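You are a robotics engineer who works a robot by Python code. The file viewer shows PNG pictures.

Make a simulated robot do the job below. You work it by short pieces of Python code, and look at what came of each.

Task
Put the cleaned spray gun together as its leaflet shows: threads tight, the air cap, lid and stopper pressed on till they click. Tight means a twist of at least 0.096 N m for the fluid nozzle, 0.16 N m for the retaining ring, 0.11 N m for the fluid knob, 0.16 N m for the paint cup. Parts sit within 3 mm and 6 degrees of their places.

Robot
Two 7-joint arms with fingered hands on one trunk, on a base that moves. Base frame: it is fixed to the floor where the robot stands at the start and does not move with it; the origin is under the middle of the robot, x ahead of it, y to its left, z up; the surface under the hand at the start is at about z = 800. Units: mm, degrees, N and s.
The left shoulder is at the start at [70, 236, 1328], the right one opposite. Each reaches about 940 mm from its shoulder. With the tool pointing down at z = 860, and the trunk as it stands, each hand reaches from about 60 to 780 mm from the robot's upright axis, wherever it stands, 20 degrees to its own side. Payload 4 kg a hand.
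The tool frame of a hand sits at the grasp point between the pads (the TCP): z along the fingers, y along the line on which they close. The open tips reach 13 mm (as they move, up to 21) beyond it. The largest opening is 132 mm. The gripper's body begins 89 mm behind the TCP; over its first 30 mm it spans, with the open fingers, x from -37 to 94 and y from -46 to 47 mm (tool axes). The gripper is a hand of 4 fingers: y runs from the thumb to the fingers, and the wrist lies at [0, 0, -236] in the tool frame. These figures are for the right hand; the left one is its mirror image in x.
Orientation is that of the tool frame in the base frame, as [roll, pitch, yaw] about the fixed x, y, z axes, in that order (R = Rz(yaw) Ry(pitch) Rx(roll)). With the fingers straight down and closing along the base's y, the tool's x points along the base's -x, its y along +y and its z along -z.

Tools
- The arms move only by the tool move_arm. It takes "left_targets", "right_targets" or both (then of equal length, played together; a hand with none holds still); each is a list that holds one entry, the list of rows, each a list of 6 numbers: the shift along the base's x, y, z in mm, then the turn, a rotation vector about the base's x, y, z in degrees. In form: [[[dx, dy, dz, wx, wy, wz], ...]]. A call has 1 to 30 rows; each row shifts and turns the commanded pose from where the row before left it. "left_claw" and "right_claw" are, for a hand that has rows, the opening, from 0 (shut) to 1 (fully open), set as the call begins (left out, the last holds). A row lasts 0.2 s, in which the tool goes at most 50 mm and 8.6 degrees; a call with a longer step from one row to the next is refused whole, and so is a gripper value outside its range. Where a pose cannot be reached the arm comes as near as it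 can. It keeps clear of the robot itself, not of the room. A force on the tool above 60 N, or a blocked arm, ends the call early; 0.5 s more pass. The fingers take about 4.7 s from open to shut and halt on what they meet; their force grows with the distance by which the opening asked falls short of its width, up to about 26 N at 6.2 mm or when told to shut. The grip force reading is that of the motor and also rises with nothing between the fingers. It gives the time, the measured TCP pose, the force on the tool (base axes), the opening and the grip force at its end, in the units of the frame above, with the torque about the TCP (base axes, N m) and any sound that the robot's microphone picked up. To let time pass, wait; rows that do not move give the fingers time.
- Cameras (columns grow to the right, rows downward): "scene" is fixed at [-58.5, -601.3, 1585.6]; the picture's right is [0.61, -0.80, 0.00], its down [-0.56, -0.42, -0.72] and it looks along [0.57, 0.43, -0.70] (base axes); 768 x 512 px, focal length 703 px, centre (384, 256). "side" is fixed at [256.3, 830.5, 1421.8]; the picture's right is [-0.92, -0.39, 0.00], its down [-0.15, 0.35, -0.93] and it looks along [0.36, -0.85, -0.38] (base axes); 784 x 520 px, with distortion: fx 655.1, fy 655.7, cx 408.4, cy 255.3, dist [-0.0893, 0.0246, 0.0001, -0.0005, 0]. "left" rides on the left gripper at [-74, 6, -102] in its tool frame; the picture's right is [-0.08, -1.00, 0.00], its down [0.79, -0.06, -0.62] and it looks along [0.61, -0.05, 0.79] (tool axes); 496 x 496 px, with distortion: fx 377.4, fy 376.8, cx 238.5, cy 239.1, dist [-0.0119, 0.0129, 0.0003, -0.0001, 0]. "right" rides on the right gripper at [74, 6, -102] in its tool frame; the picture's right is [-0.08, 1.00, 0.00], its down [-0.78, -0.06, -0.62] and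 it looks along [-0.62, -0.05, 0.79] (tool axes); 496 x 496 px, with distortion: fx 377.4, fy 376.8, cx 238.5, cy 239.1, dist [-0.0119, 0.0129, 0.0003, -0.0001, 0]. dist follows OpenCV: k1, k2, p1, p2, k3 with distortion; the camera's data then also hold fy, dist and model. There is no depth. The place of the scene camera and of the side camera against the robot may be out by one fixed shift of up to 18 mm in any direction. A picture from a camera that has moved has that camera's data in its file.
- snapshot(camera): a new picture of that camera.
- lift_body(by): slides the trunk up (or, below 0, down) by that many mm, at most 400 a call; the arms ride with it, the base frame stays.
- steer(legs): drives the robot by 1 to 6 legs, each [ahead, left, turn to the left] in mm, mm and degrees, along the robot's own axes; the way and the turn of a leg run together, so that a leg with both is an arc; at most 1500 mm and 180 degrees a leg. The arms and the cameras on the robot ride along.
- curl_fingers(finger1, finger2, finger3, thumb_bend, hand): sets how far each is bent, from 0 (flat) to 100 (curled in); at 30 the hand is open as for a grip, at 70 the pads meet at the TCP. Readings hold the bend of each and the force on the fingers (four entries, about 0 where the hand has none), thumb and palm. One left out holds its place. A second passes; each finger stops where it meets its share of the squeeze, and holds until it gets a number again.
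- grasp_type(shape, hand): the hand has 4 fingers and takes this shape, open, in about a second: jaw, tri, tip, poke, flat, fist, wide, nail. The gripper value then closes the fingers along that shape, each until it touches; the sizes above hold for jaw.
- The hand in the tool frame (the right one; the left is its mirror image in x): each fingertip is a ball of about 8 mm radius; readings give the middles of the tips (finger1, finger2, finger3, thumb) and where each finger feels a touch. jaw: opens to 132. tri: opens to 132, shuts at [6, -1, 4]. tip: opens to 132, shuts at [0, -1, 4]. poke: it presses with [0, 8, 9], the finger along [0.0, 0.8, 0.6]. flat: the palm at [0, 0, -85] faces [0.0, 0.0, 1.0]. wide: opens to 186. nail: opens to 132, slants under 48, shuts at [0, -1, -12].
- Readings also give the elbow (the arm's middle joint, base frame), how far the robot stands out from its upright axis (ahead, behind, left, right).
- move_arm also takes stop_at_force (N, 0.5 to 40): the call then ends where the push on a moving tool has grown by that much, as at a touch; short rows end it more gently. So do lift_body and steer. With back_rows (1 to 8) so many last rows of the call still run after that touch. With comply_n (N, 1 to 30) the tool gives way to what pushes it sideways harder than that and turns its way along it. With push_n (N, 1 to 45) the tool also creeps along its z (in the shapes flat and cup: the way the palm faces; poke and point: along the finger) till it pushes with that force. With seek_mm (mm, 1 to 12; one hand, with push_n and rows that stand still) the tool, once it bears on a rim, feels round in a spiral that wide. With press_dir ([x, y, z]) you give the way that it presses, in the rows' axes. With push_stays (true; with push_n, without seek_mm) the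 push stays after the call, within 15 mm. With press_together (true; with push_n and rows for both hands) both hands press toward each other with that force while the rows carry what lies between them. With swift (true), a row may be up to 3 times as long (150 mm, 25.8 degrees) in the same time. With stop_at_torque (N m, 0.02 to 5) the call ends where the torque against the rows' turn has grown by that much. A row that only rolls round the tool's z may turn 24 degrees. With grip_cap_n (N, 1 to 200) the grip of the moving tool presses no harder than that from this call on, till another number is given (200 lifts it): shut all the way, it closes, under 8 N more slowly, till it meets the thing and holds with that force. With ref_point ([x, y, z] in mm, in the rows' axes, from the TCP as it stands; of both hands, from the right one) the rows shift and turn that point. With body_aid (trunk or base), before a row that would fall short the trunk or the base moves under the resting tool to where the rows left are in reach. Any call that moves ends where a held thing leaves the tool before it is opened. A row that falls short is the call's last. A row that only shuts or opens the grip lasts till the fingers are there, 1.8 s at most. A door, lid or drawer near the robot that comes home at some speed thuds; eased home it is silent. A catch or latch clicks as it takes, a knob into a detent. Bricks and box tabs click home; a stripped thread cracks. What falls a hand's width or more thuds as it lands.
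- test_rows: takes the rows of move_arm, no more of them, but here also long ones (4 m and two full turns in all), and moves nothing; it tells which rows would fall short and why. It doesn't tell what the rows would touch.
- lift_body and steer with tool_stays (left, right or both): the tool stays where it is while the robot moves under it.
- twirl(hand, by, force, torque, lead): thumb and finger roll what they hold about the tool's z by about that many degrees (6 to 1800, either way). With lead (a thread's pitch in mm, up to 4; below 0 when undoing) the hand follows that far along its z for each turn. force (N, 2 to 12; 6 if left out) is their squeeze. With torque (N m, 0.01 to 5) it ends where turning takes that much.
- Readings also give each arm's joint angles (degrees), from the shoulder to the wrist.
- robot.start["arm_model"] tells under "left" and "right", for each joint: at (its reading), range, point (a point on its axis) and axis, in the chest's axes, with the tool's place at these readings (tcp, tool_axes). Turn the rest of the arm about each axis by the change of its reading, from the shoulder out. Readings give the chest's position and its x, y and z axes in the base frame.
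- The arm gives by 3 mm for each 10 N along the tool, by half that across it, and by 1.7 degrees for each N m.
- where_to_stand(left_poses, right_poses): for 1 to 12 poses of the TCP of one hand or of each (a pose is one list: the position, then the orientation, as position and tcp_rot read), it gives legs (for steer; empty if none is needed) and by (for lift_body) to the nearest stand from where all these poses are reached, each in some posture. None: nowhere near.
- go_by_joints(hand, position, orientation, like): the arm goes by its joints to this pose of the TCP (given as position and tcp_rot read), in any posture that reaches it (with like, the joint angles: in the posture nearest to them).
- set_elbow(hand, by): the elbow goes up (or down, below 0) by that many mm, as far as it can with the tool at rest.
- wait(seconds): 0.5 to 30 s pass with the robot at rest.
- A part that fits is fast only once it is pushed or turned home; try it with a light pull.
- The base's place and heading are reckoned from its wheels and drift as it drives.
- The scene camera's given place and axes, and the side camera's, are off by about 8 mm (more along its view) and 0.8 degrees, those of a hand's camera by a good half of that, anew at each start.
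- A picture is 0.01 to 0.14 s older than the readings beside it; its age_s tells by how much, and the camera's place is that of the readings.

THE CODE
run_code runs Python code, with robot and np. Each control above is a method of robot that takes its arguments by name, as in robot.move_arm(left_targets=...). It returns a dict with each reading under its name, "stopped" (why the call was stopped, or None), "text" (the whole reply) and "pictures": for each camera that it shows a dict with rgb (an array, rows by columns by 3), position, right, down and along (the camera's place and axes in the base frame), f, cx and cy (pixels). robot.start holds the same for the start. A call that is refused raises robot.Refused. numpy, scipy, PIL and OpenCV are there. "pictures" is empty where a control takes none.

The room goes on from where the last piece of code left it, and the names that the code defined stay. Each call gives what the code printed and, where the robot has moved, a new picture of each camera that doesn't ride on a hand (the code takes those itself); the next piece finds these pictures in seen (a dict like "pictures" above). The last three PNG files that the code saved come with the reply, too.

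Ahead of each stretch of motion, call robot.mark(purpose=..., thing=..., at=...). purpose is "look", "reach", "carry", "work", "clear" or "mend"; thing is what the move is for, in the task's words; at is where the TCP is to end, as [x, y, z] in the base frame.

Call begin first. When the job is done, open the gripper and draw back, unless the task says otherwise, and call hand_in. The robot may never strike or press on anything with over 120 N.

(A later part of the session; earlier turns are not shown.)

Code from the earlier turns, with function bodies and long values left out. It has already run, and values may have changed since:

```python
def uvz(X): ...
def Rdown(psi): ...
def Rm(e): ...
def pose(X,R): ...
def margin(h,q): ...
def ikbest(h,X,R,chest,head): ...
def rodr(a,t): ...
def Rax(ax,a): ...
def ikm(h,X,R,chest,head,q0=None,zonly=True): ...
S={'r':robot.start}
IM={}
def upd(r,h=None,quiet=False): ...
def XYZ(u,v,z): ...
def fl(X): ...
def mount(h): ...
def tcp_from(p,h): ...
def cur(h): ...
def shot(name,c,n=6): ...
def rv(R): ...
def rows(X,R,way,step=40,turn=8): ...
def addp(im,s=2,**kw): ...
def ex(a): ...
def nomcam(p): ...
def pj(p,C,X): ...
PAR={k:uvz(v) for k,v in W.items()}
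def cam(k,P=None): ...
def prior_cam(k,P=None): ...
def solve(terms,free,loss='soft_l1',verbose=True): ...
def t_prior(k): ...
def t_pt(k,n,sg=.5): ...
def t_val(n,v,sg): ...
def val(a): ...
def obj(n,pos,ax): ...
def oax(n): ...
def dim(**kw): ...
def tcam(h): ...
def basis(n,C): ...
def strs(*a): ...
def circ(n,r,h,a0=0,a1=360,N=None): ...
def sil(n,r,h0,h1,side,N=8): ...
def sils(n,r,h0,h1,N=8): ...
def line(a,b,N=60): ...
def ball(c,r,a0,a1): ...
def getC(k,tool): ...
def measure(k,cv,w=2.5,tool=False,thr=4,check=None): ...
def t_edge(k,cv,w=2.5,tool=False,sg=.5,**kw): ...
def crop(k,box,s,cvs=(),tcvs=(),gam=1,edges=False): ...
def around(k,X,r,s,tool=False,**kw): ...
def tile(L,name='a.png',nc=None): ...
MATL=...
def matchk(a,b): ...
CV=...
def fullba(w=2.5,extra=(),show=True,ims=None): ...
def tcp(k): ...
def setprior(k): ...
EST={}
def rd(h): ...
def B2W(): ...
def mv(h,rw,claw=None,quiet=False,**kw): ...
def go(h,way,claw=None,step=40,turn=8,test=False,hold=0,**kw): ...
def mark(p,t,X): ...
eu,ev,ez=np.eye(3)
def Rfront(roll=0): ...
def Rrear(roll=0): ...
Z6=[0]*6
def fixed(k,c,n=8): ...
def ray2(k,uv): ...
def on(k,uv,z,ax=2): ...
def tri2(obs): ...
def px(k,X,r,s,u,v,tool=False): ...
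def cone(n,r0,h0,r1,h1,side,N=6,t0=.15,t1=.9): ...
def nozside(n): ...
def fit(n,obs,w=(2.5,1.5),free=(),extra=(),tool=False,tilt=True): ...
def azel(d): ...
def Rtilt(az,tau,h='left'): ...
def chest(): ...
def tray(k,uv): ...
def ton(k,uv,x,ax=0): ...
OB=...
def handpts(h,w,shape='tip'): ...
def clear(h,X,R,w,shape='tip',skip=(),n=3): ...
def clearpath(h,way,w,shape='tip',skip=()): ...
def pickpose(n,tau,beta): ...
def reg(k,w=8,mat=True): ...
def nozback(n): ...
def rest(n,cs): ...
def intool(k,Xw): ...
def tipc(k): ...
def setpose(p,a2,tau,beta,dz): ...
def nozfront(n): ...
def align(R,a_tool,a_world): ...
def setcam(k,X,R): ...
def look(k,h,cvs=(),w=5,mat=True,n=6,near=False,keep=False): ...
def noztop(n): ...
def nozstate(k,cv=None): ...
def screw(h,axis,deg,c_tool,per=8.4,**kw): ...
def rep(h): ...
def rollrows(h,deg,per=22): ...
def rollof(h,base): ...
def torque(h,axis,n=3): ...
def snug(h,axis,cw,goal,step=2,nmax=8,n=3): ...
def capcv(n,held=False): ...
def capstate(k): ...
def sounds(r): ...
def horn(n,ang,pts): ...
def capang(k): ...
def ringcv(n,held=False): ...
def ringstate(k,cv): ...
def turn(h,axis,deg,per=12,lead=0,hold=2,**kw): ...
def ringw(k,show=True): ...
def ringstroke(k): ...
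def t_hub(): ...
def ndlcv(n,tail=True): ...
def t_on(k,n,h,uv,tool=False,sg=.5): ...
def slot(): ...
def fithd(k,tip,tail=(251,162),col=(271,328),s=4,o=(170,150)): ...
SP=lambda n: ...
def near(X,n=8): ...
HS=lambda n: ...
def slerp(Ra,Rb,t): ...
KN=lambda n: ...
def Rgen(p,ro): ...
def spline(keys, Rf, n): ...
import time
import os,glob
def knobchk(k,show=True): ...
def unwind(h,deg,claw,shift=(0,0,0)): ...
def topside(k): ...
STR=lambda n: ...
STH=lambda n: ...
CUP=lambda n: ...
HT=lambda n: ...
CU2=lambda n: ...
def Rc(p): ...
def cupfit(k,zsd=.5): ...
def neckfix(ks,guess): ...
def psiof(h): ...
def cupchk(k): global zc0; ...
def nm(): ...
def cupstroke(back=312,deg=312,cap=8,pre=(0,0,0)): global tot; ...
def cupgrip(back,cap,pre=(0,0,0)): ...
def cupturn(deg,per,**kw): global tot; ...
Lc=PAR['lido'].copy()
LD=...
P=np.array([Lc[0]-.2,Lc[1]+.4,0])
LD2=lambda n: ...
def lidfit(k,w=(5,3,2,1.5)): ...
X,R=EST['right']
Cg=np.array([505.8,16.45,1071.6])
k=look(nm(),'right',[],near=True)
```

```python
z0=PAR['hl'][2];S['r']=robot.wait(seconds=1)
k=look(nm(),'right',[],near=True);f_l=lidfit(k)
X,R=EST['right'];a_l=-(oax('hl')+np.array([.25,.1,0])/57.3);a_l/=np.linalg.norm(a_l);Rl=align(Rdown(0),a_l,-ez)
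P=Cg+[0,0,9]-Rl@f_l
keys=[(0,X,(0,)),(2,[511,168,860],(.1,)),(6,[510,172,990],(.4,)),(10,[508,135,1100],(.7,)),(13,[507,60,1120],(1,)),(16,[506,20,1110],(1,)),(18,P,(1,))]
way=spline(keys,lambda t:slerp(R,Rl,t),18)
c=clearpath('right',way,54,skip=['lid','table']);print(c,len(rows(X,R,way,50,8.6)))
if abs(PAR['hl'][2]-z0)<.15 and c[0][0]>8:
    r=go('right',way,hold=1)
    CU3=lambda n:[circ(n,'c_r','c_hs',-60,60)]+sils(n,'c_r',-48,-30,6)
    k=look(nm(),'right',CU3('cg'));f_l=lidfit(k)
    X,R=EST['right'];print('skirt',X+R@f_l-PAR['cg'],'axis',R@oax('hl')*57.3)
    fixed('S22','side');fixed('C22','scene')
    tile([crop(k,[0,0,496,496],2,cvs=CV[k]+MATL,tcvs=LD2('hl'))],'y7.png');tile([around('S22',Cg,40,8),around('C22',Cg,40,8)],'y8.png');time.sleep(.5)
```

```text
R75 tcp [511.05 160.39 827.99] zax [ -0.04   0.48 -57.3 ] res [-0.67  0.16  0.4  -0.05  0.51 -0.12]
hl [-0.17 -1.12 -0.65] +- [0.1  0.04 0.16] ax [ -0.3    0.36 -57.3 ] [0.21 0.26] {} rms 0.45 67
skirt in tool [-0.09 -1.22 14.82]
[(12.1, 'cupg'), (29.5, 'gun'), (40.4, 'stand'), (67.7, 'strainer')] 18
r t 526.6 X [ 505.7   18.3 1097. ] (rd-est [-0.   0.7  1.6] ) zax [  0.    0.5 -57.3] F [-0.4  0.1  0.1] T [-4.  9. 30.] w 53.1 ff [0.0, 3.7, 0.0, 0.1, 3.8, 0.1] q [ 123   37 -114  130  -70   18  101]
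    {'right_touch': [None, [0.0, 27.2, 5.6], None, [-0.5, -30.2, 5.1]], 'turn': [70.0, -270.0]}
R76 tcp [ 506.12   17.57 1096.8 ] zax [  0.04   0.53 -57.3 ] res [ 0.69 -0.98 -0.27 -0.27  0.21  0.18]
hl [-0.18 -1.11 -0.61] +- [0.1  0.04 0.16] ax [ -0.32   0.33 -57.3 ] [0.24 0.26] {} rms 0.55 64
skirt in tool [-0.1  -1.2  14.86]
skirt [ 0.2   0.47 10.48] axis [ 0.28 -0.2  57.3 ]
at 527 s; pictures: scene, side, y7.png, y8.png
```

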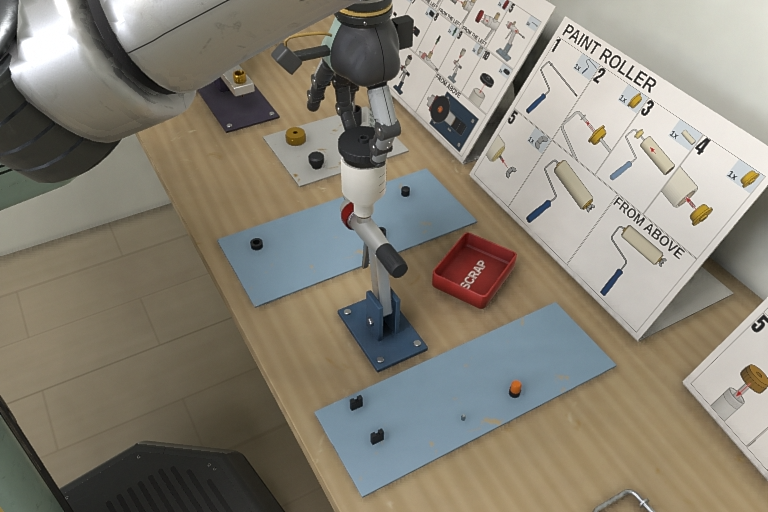

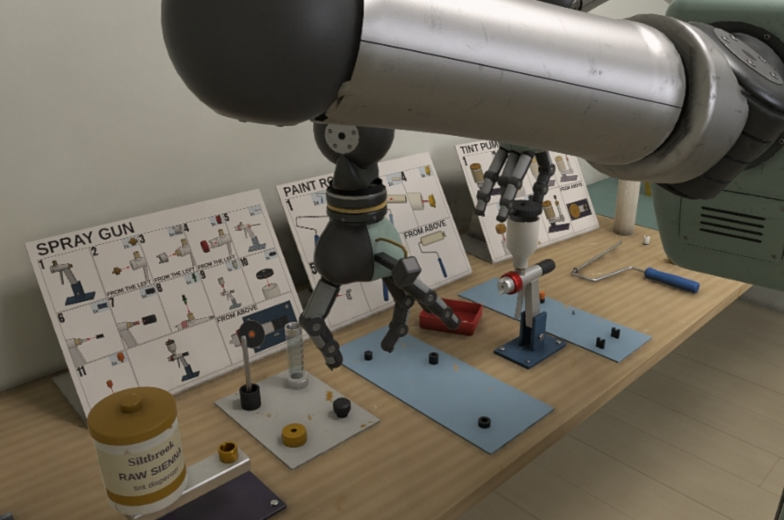

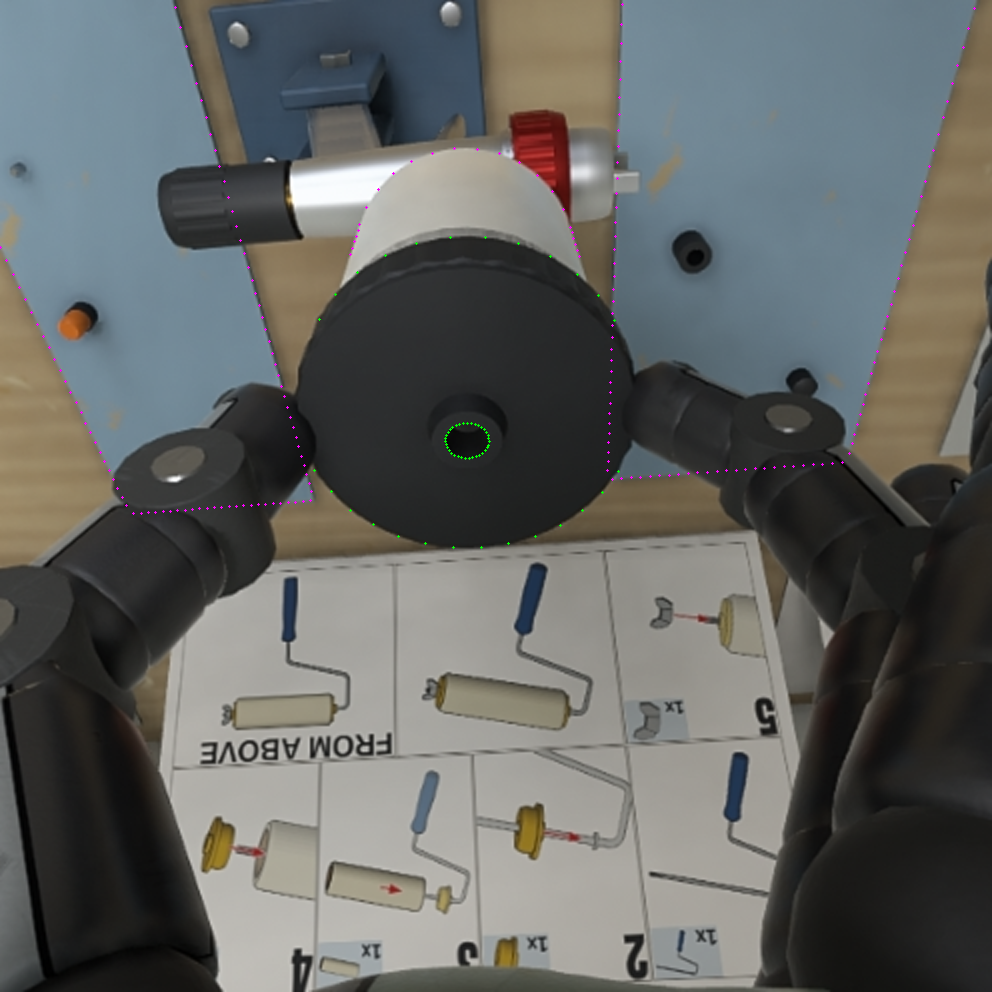

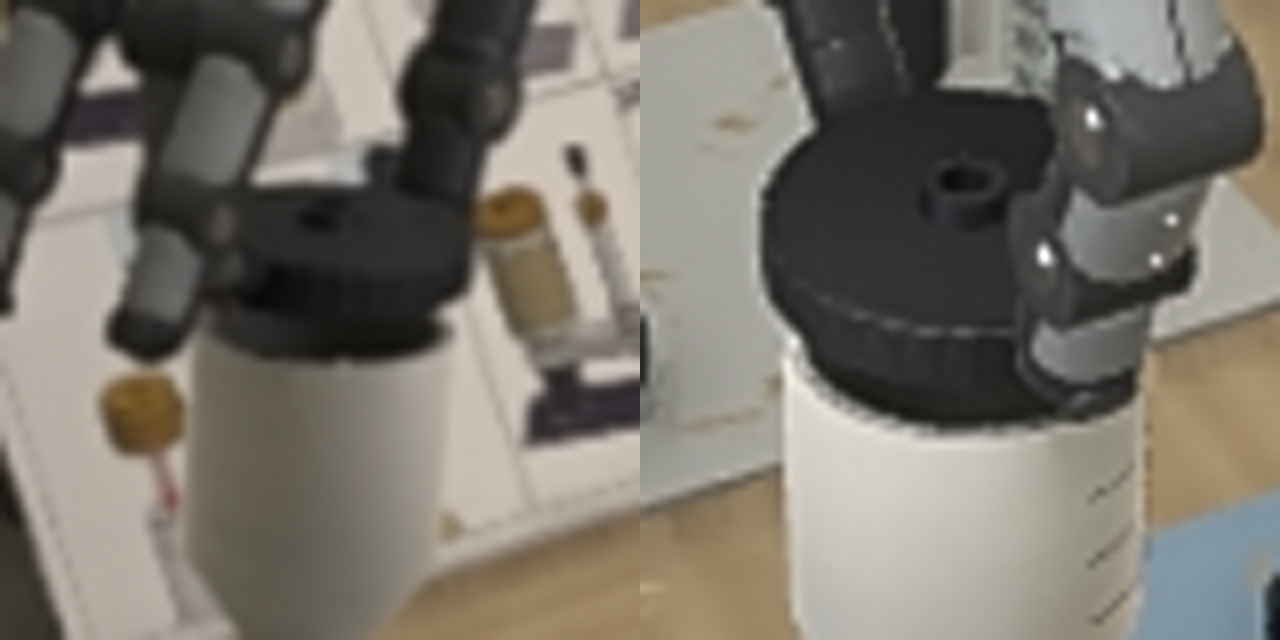

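```python
X,R=EST['right'];e=X+R@f_l-PAR['cg']
r=go('right',[(X-[e[0]*.7,e[1]*.7,e[2]-2.2],R,3)],hold=1)
k=look(nm(),'right',CU3('cg'),near=True);f_l=lidfit(k,(2,1.5))
X,R=EST['right'];e=X+R@f_l-PAR['cg'];print('skirt',e,'axis',R@oax('hl')*57.3)
if np.hypot(*e[:2])<1.0:
    mark('work','lid',X-[0,0,10])
    X1=X-[e[0]*.8,e[1]*.8,1.5]
    r=go('right',[(X1,R,.8),(X1-[0,0,10],R,1)],stop_at_force=3,hold=2);print(sounds(r))
    k=look(nm(),'right',CU3('cg'),near=True);f_l=lidfit(k)
    X,R=EST['right'];e=X+R@f_l-PAR['cg'];print('skirt',e,'axis',R@oax('hl')*57.3)
    fixed('S23','side');fixed('C23','scene')
    tile([around(k,np.array([0,0,15.]),160,2,tool=True,gam=.6,tcvs=LD2('hl'),cvs=CV[k]),around('S23',Cg,40,8),around('C23',Cg,40,8)],'y9.png');time.sleep(.5)
```

```text
r t 527.6 X [ 504.8   17.3 1088.8] (rd-est [-1.2  0.1  0.3] ) zax [  0.    0.5 -57.3] F [-0.  -0.7  0.6] T [ -6. -36.   0.] w 53.1 ff [0.1, 3.8, 0.0, 0.1, 3.9, 0.0] q [ 122   37 -114  130  -70   17  101]
    {'right_touch': [None, [-0.5, 27.0, 6.0], None, [0.0, -29.3, 5.0]], 'turn': [70.0, -270.0]}
R77 tcp [ 505.44   17.15 1088.71] zax [  0.01   0.53 -57.3 ] res [ 1.   -0.2  -0.15 -0.1   0.19 -0.18]
hl [-0.19 -1.11 -0.6 ] +- [0.1  0.04 0.16] ax [ -0.35   0.36 -57.3 ] [0.22 0.25] {} rms 0.45 67
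skirt in tool [-0.1  -1.2  14.88]
skirt [-0.49  0.04  2.38] axis [ 0.35 -0.18 57.3 ]
r t 530.8 X [ 505.8   17.3 1079.2] (rd-est [0. 0. 0.] ) zax [  0.1   0.5 -57.3] Fm [-1.   1.   3.7] T [14. 17. 10.] w 53.1 ff [0.0, 4.4, 0.0, 0.0, 4.3, 0.0] q [ 121   37 -115  130  -70   15  101]
  STOP stopped in row 14 (right hand): the force on the tool changed by as much as was asked; the commanded pose now lies on the row's line, as far along as the tool got {'right_touch': [None, [0.2, 28.4, 5.9], None, [-0.4, -30.3, 5.2]], 'turn': [70.0, -270.0]}
{}
R78 tcp [ 506.48   17.14 1078.71] zax [  0.04   0.53 -57.3 ] res [ 1.16 -0.14 -0.65 -0.5   0.52 -0.03]
hl [ 0.03 -1.02 -0.98] +- [0.1  0.04 0.16] ax [ -0.36   0.37 -57.3 ] [0.21 0.25] {} rms 0.49 67
skirt in tool [ 0.12 -1.12 14.49]
skirt [ 0.33  0.11 -7.23] axis [ 0.32 -0.16 57.3 ]
at 531 s; pictures: scene, side, y9.png
```

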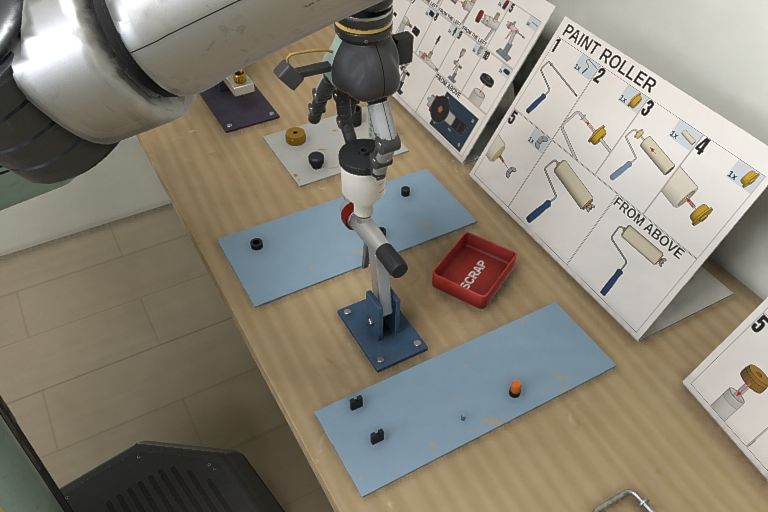

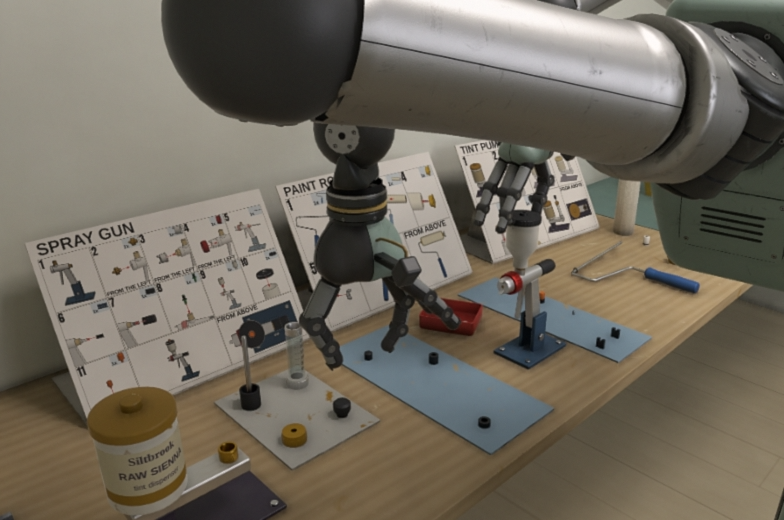

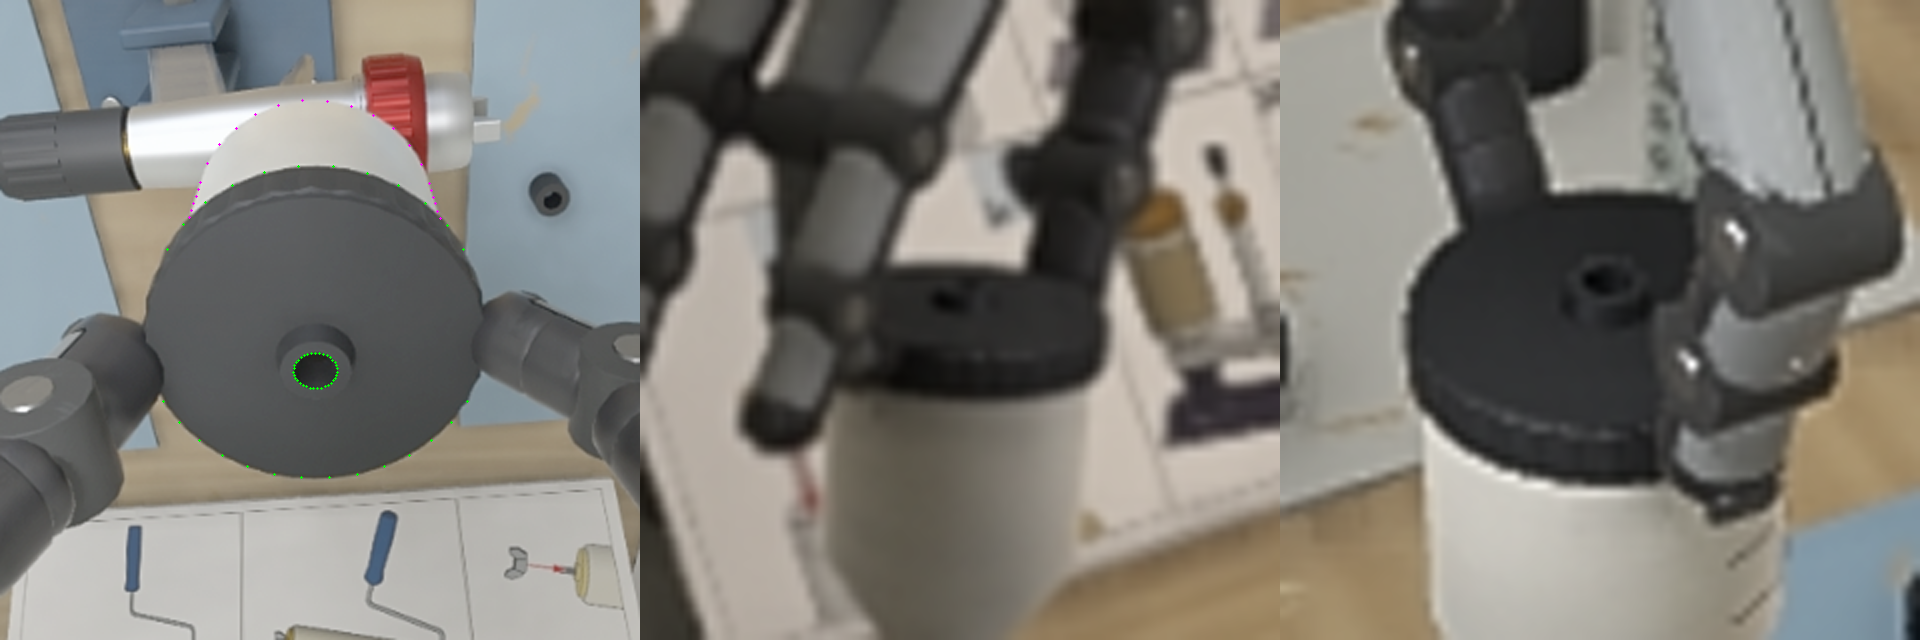

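```python
r=mv('right',[Z6],claw=0,grip_cap_n=12)
r=mv('right',[Z6]*6,push_n=11);print(sounds(r))
k=look(nm(),'right',CU3('cg'),near=True);f_l=lidfit(k)
X,R=EST['right'];e=X+R@f_l-PAR['cg'];print('skirt',e,'axis',R@oax('hl')*57.3)
```

```text
r t 531.4 X [ 505.8   17.2 1079.6] (rd-est [-0.7  0.   0.8] ) zax [  0.1   0.5 -57.3] Fm [-0.3 -0.5  1.3] T [  4.  -9. -10.] w 51.3 ff [0.0, 10.2, 0.0, 0.1, 10.8, 0.0] q [ 121   37 -115  130  -70   15  101]
    {'right_touch': [None, [0.1, 27.7, 6.0], None, [-0.9, -30.3, 4.6]], 'turn': [70.0, -270.0]}
r t 532.9 X [ 506.1   17.1 1076.8] (rd-est [0. 0. 0.] ) zax [  0.2   0.5 -57.3] Fm [-0.5 -1.2  7.8] T [-83.  40.  30.] w 51.9 ff [0.1, 12.0, 0.0, 0.0, 14.9, 0.0] q [ 121   36 -115  130  -70   15  101]
    {'right_touch': [None, [0.5, 27.8, 4.8], None, [0.5, -30.5, 3.9]], 'turn': [70.0, -270.0]}
{}
R79 tcp [ 506.32   17.07 1076.6 ] zax [  0.18   0.53 -57.3 ] res [ 0.35 -0.28 -0.26  0.3   0.15  0.34]
hl [-0.07 -0.71 -2.85] +- [0.1  0.04 0.15] ax [ -0.34   0.02 -57.3 ] [0.21 0.25] {} rms 0.43 67
skirt in tool [ 0.02 -0.71 12.62]
skirt [ 0.32  0.43 -7.47] axis [ 0.16 -0.51 57.3 ]
at 533 s; pictures: scene, side
```

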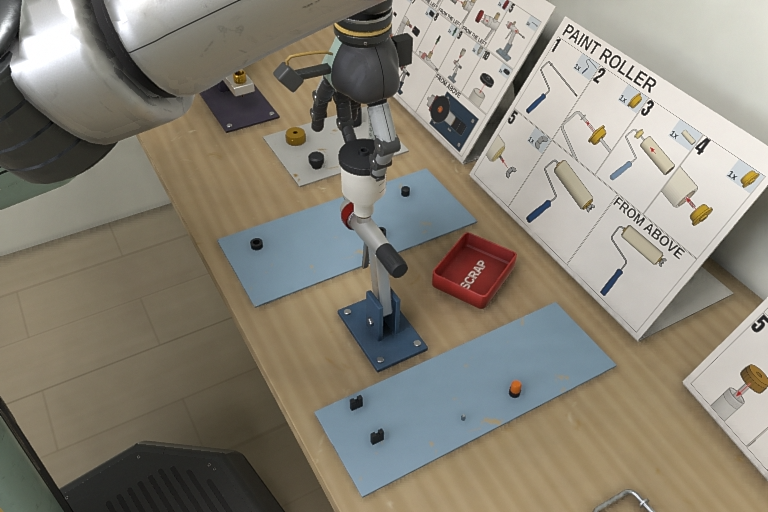

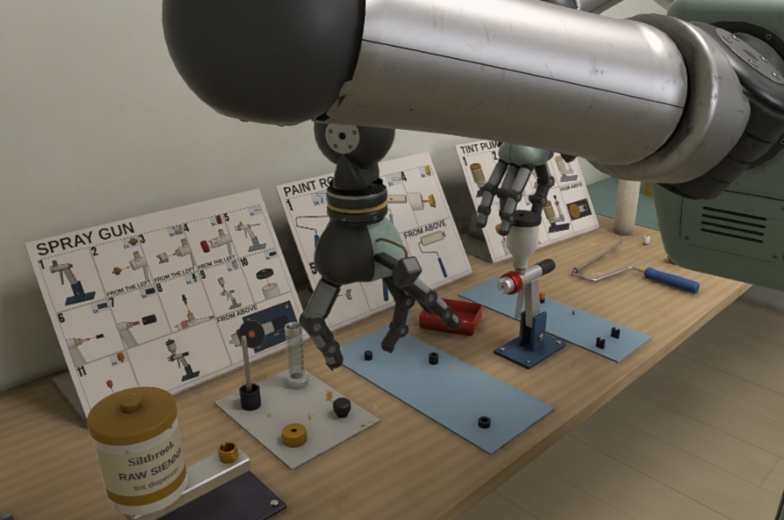

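```python
print(uvz(r['right_contact_force']))
r=mv('right',[Z6]*7,claw=0,grip_cap_n=18,push_n=18);print(sounds(r),uvz(r['right_contact_force']))
k=look(nm(),'right',CU3('cg'),near=True);f_l=lidfit(k,(7,5,3,2,1.5))
X,R=EST['right'];e=X+R@f_l-PAR['cg'];print('skirt',e,'axis',R@oax('hl')*57.3)
```

```text
[-0.05 -1.88 10.6 ]
r t 534.4 X [ 505.5   17.8 1072.1] (rd-est [0. 0. 0.] ) zax [  0.2   0.6 -57.3] Fm [-1.1 -2.  13.6] T [-20.  46.  10.] w 51.9 ff [0.0, 18.3, 0.0, 0.1, 20.6, 0.0] q [ 120   36 -115  130  -70   14  100]
    {'right_touch': [None, [0.2, 27.7, 4.5], None, [0.0, -29.9, 3.1]], 'turn': [70.0, -270.0], 'heard': 'snap'}
{'heard': 'snap'} [-0.1  -2.01 14.2 ]
R80 tcp [ 506.31   17.17 1072.21] zax [  0.21   0.6  -57.3 ] res [ 1.07 -0.8   0.12  0.02 -0.2  -0.14]
hl [ 0.3  -0.96 -6.28] +- [0.1  0.04 0.15] ax [ -0.48   0.59 -57.29] [0.22 0.24] {} rms 0.5 66
skirt in tool [ 0.43 -1.12  9.2 ]
skirt [-0.12  0.11 -8.44] axis [ 0.28 -0.02 57.3 ]
at 534 s; pictures: scene, side
```

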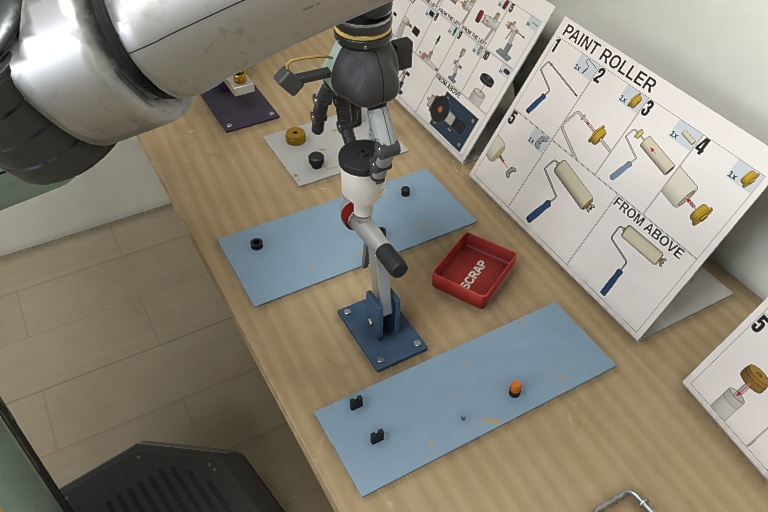

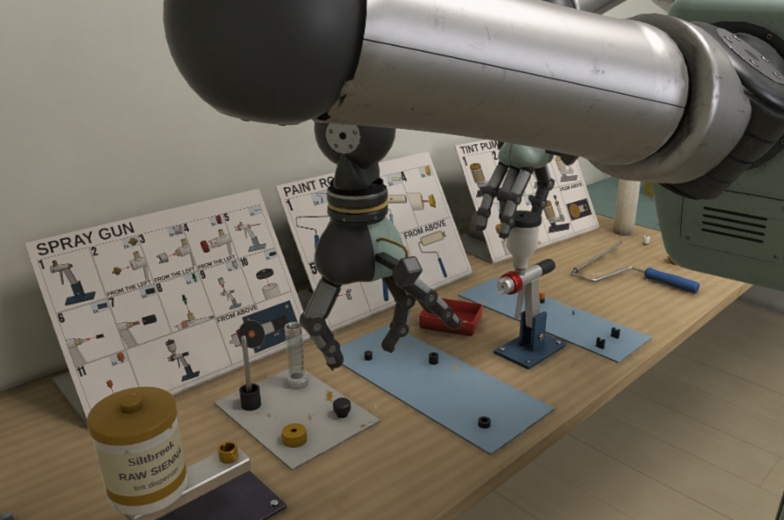

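```python
r=mv('right',[Z6]*7,claw=0,grip_cap_n=8,push_n=3,press_dir=ez);print(sounds(r),uvz(r['right_contact_force']))
k=look(nm(),'right',CU3('cg'),near=True);f_l=lidfit(k,(7,5,3,2,1.5))
X,R=EST['right'];e=X+R@f_l-PAR['cg'];print('skirt',e,'axis',R@oax('hl')*57.3)
for f in glob.glob('y*.png'): os.remove(f)
ks=near(PAR['stopper'],30);print(ks)
tile([around(k_,PAR['stopper']-[0,0,10],30,8,gam=.7) for d,k_ in ks[:12]],'z1.png',4);time.sleep(.5)
```

```text
r t 536.2 X [ 506.    17.7 1074.3] (rd-est [0. 0. 0.] ) zax [  0.    0.5 -57.3] Fm [-0.6 -1.  -2. ] T [-17.  14.  10.] w 52.3 ff [0.0, 7.7, 0.0, 0.1, 7.9, 0.0] q [ 120   37 -114  130  -70   15  101]
    {'right_touch': [None, [-0.6, 27.4, 5.4], None, [-0.1, -29.7, 4.0]], 'turn': [70.0, -270.0]}
{} [-0.06 -1.12 -3.4 ]
R81 tcp [ 506.32   16.89 1075.78] zax [  0.07   0.52 -57.3 ] res [ 0.25 -1.31  2.04  0.32 -0.48 -0.08]
hl [ 0.29 -0.78 -2.49] +- [0.1  0.04 0.15] ax [ -0.39   0.41 -57.3 ] [0.21 0.24] {} rms 0.41 67
skirt in tool [ 0.39 -0.89 12.99]
skirt [-0.09  0.08 -8.66] axis [ 0.32 -0.11 57.3 ]
[(181, 'L41'), (183, 'L42'), (210, 'L40'), (269, 'R12'), (355, 'R3'), (408, 'L25'), (410, 'L51'), (411, 'L48'), (411, 'L49'), (413, 'L46'), (417, 'L21'), (419, 'L53'), (421, 'L52'), (424, 'L20'), (428, 'L23'), (428, 'L47'), (428, 'L50'), (429, 'L45'), (430, 'L52a'), (434, 'L34'), (438, 'L33'), (439, 'L26'), (440, 'L35'), (449, 'L44'), (450, 'L32'), (454, 'L37'), (454, 'L39'), (455, 'L38'), (456, 'L36'), (456, 'R67')]
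at 536 s; pictures: scene, side, z1.png
```

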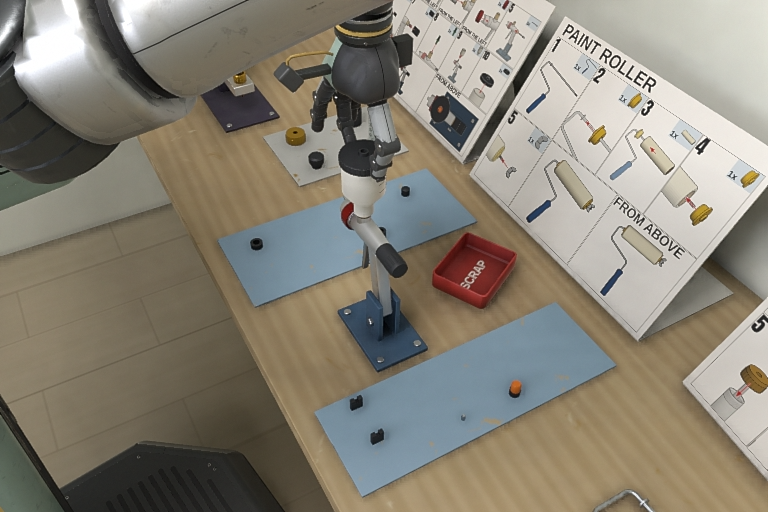

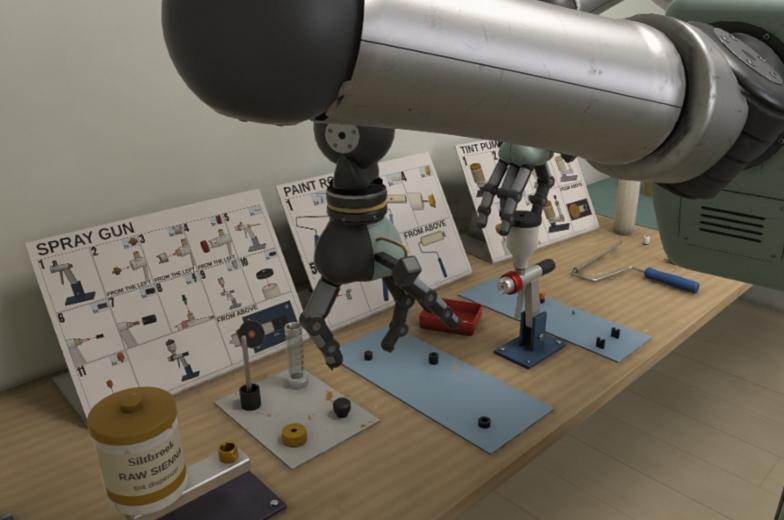

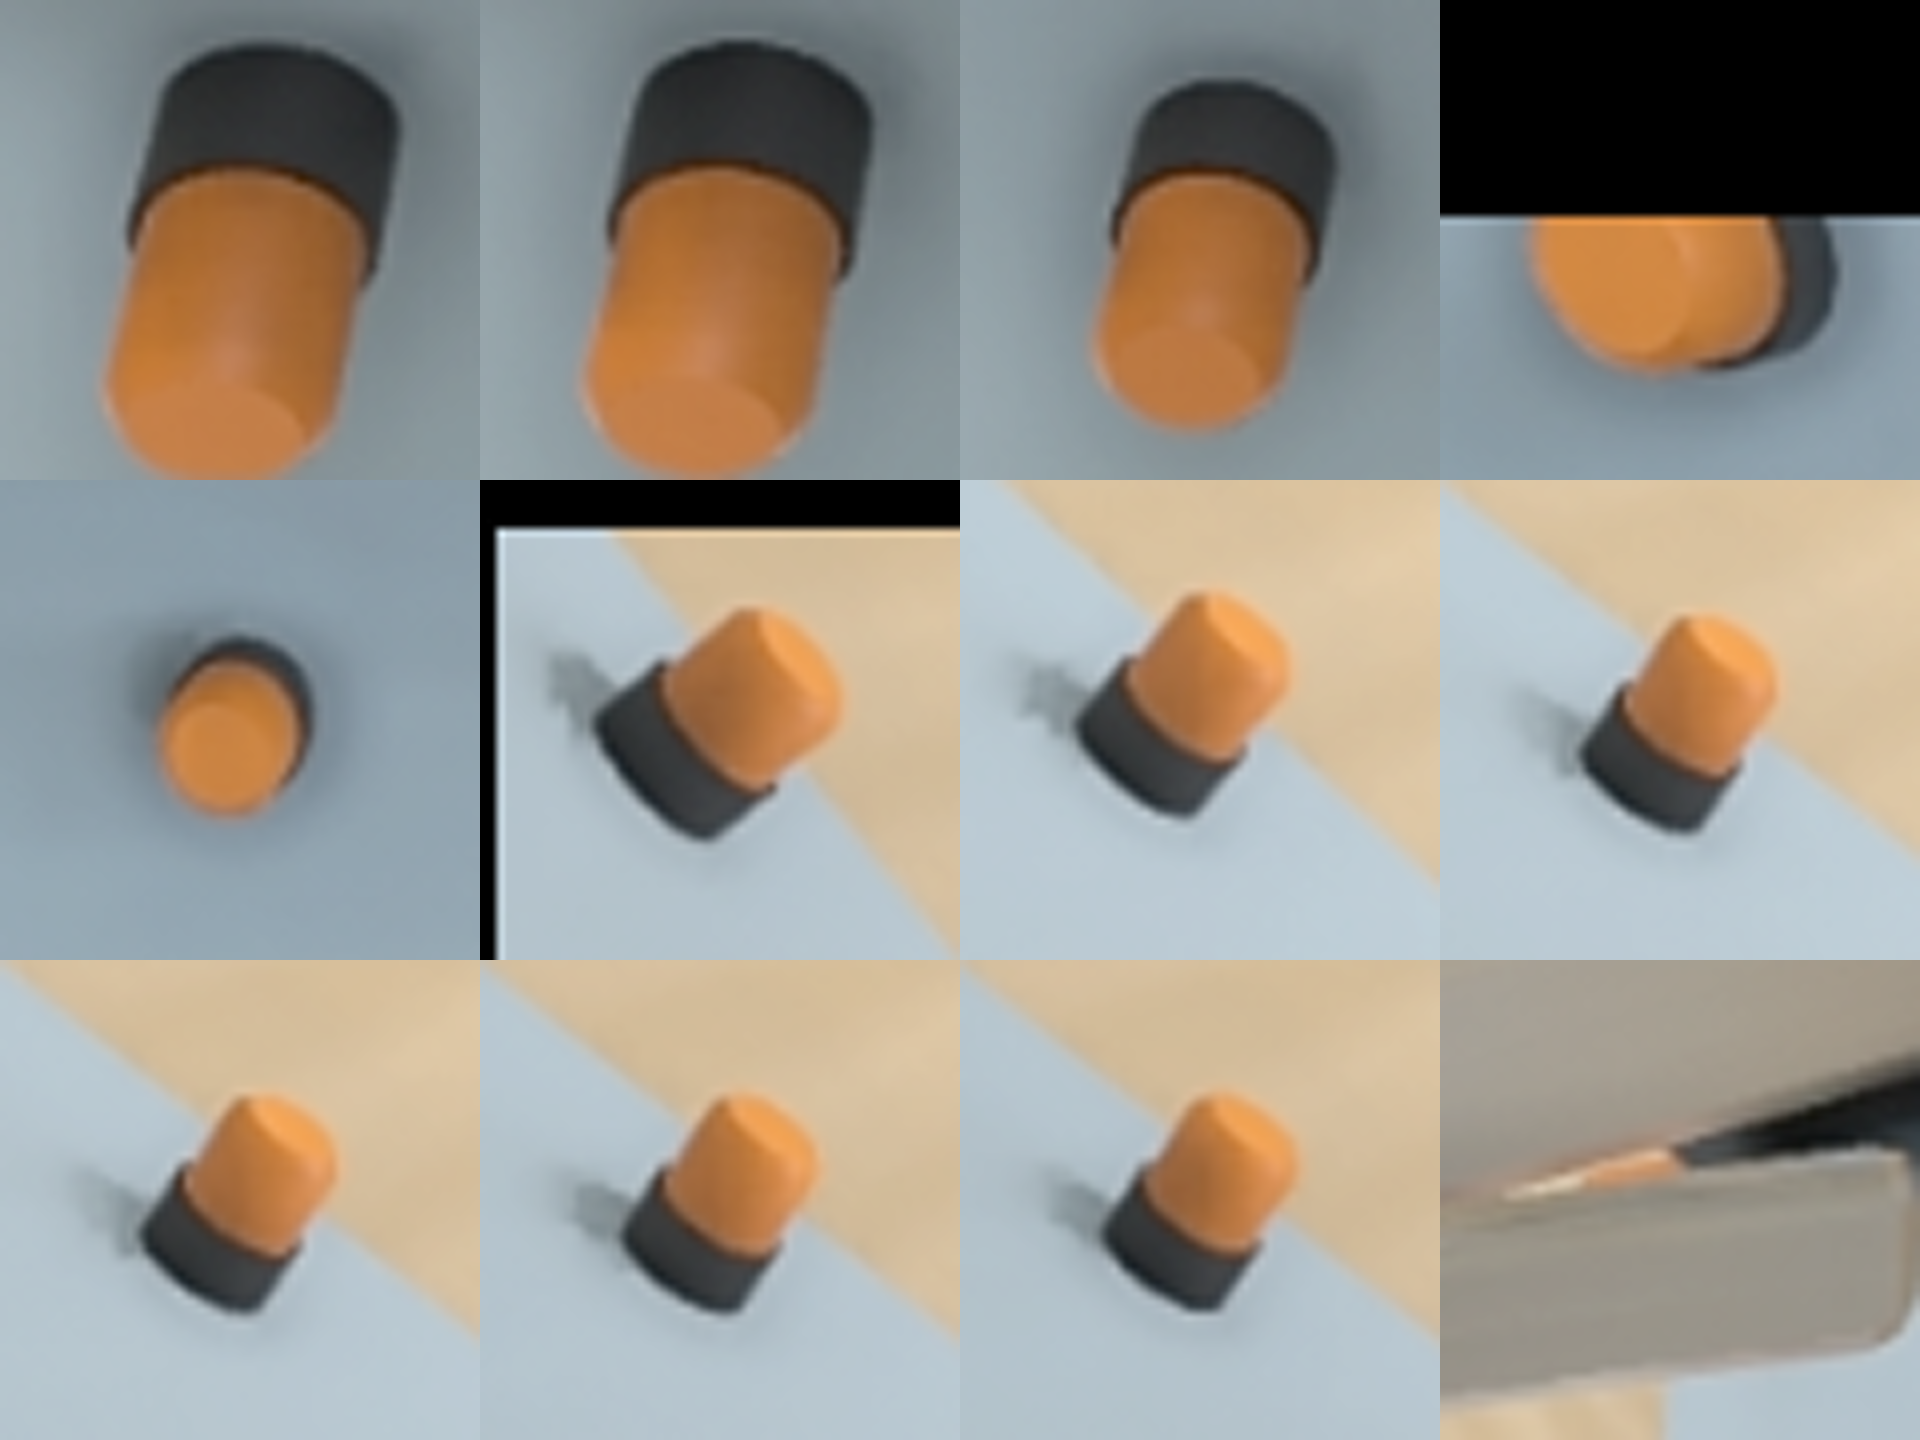

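```python
obj('stp',PAR['stopper'],[0,0,1]);dim(p_r=7,p_rt=5.6,p_h=-14,p_rh=7.8,p_hb=-22.5)
STP=lambda n:[circ(n,'p_rt',0,130,230)]+sils(n,'p_r',-10,-3,6)+[circ(n,'p_r','p_h',-60,60)]
SPH=lambda n:sils(n,'p_rh',-21,-15,5)+[circ(n,'p_rh','p_hb',-80,80)]
ks=['L41','L42','L40','L25','L51','L48','L46','R76','R77','R78']
fit('stp',[(k,STP('stp')+SPH('stp')) for k in ks],w=(3,2,1.5),free=('p_r','p_h','p_rh','p_hb'),tilt=False)
Sp=PAR['stp'].copy();OB.pop('lid');OB['cupg']+=[(506,16.3,29.5,1063,1074),(506,16.3,6.5,1063,1078.5)]
X,R=EST['right']
keys=[(0,X,(0,)),(3,X+[0,0,30],(0,)),(5,[520,-10,1118],(4,)),(9,[590,-130,1090],(14,)),(13,[607,-200,950],(20,)),(16,Sp+[0,0.3,25],(20,))]
way=spline(keys,Rdown,16)
c=clearpath('right',way[:3],68);c2=sorted(clear('right',w[0],w[1],w_)[0] for w in way[2:] for w_ in(24,45,68));print(c,c2[:5],len(rows(X,R,way,50,8.6)))
if c[0][0]>2.5 and c2[0][0]>10:
    mark('clear','lid',way[2][0])
    mv('right',[Z6],claw=69/132)
    r=go('right',way[:3])
    k=look(nm(),'right',CU3('cg'));obj('lg',PAR['cg']+[0,0,6.9],[0,0,1]);fit('lg',[(k,LD('lg'))],w=(4,3,2,1.5));print(k,PAR['lg']-PAR['cg']);k_l=k
    mark('reach','stopper',Sp-[0,0,3])
    r=go('right',way[3:],claw=24/132,hold=1)
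    k=look(nm(),'right',STP('stp')+SPH('stp'));print(k,intool(k,Sp))
    tile([crop(k_l,[0,0,496,496],2,cvs=CV[k_l]+LD('lg')),crop(k,[0,0,496,496],2,cvs=CV[k]+MATL)],'z2.png');time.sleep(.5)
```

```text
stp [ 606.4  -210.24  825.27] +- [0.04 0.03 0.05] ax [ 0.   0.  57.3] None {'p_r': 6.42, 'p_h': -12.5, 'p_rh': 7.27, 'p_hb': -21.37} rms 0.78 573
[(5.3, 'cupg'), (78.4, 'stand'), (93.5, 'gun'), (96.5, 'tail')] [(13.9, 'stopper'), (18.4, 'cupg'), (18.8, 'cupg'), (20.8, 'stopper'), (21.8, 'cupg')] 16
r t 537.5 X [ 506.    17.7 1076.1] (rd-est [-0.3  0.9  0.3] ) zax [  0.    0.6 -57.3] Fm [-0.4 -0.4 -1.1] T [-36.   6.  30.] w 72.8 ff [0.0, 0.0, 0.0, 0.0, 0.1, 0.0] q [ 120   37 -114  130  -70   15  101]
    {'turn': [70.0, -270.0]}
r t 538.5 X [ 505.4   17.9 1106.4] (rd-est [-0.9  1.   0.6] ) zax [ -0.2   0.1 -57.3] F [-0.3  0.4  0.3] T [-20.  46. -10.] w 69.5 ff [0.0, 0.0, 0.0, 0.0, 0.0, 0.1] q [ 123   37 -112  130  -72   20  101]
    {'turn': [70.0, -270.0]}
R82 tcp [ 506.07   17.76 1105.93] zax [ -0.2    0.13 -57.3 ] res [ 0.85 -0.19 -0.74 -0.07 -0.48  0.24]
lg [ 505.98   16.05 1078.83] +- [0.11 0.05 0.2 ] ax [ 0.47 -0.25 57.3 ] [0.26 0.29] {} rms 0.45 71
R82 [-0.05  0.01  7.39]
r t 542.4 X [ 606.9 -210.5  852. ] (rd-est [ 0.5 -0.6  1.7] ) zax [  0.2  -0.  -57.3] F [-0.3  0.5  0.4] T [ 17. -14.   0.] w 23.9 ff [0.0, 0.0, 0.1, 0.0, 0.0, 0.0] q [  91   61 -122   99  -59   -5   26]
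    {'turn': [150.0, -200.0]}
R83 tcp [ 606.45 -210.38  851.49] zax [  0.27  -0.05 -57.3 ] res [-0.71  0.2  -0.76  0.   -0.16  0.06]
R83 [ 0.11  0.21 26.22]
at 542 s; pictures: scene, side, z2.png
```

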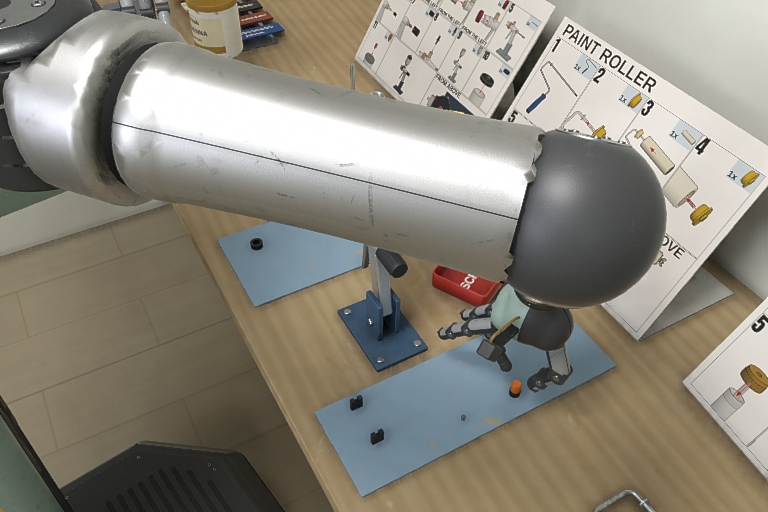

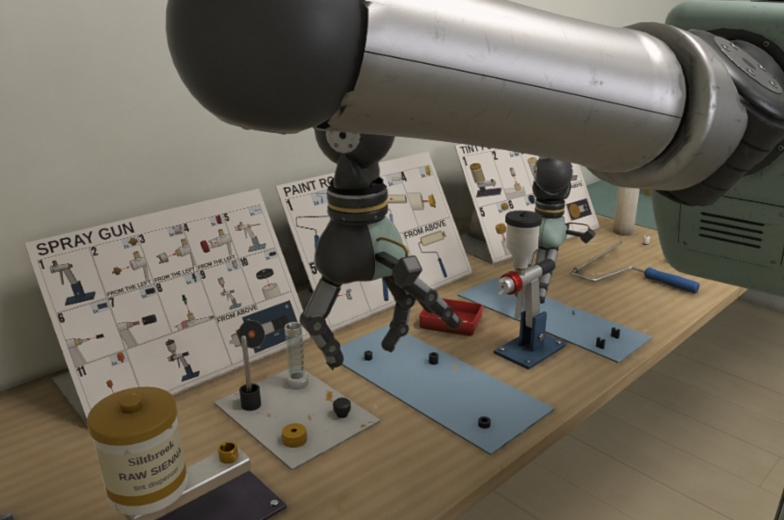

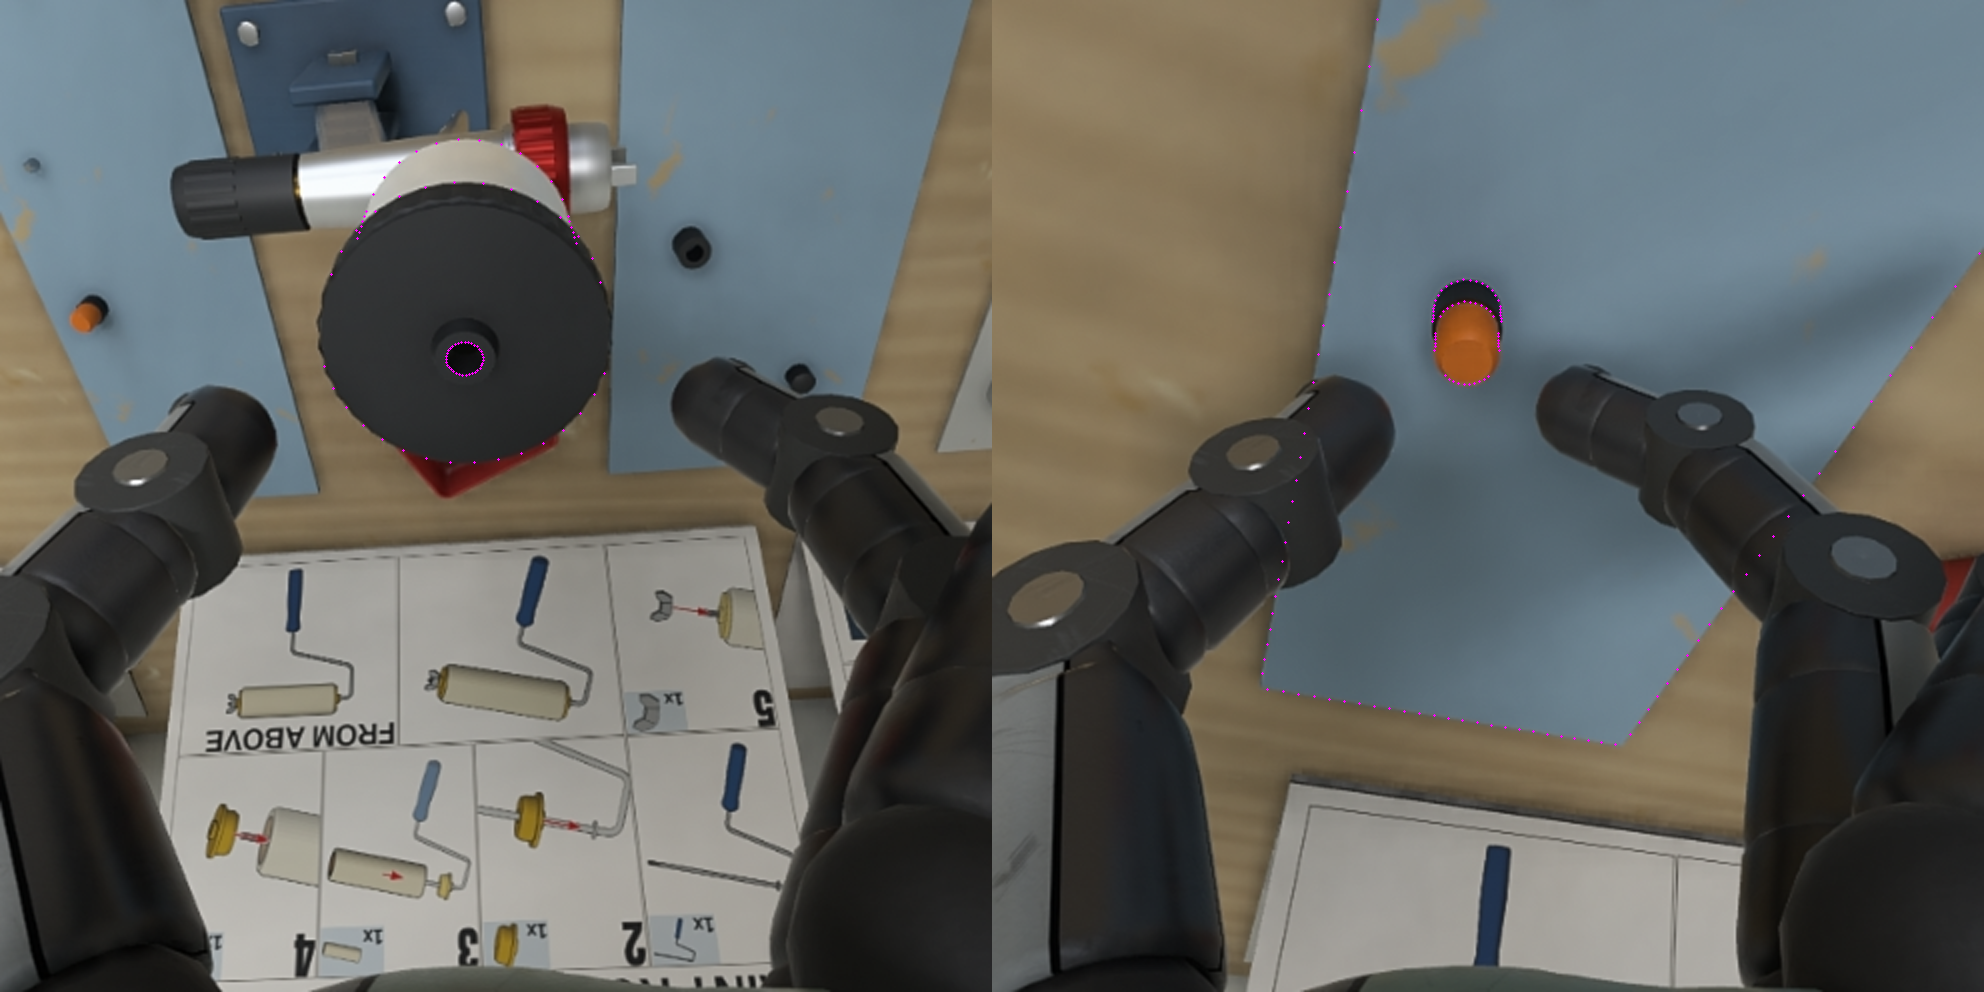

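```python
Rs=Rdown(20);P=Sp-Rs@[0,-.1,0]
r=go('right',[(P+[0,0,12],Rs,10),(P-[0,0,.6],Rs,5)],claw=20/132,hold=1)
k=look(nm(),'right',STP('stp')+SPH('stp'),near=True);c=intool(k,Sp);print(k,c,IM[k]['tips'])
if abs(c[0])>.6 or abs(c[1])>.8 or abs(c[2]+.6)>.8:
    X,R=EST['right'];r=mv('right',[np.r_[R@[c[0]*.9,c[1]*.9,(c[2]+.6)*.9],0,0,0],Z6])
    k=look(nm(),'right',STP('stp')+SPH('stp'),near=True);c=intool(k,Sp);print(k,c)
tile([around(k,Sp-[0,0,5],60,7,cvs=CV[k],tcvs=tipc(k),gam=.7)],'z3.png');time.sleep(.5)
```

```text
r t 543.8 X [ 607.  -210.1  823.6] (rd-est [ 0.6  0.1 -1.1] ) zax [  0.1  -0.1 -57.3] F [-0.2  0.  -0.2] T [-9. -4.  0.] w 19.0 ff [0.0, 0.1, 0.0, 0.1, 0.0, 0.0] q [  87   59 -122   96  -56   -5   25]
    {'turn': [150.0, -200.0]}
R84 tcp [ 606.86 -210.16  824.08] zax [  0.12  -0.08 -57.3 ] res [-0.07 -0.3   0.68  0.24  0.17  0.5 ]
R84 [ 0.46  0.08 -1.19] [[ 23.3 100.7 -10.9]
 [  0.3  18.2   4.8]
 [-23.1 100.  -10. ]
 [ -0.5 -18.8   4. ]]
at 544 s; pictures: scene, side, z3.png
```

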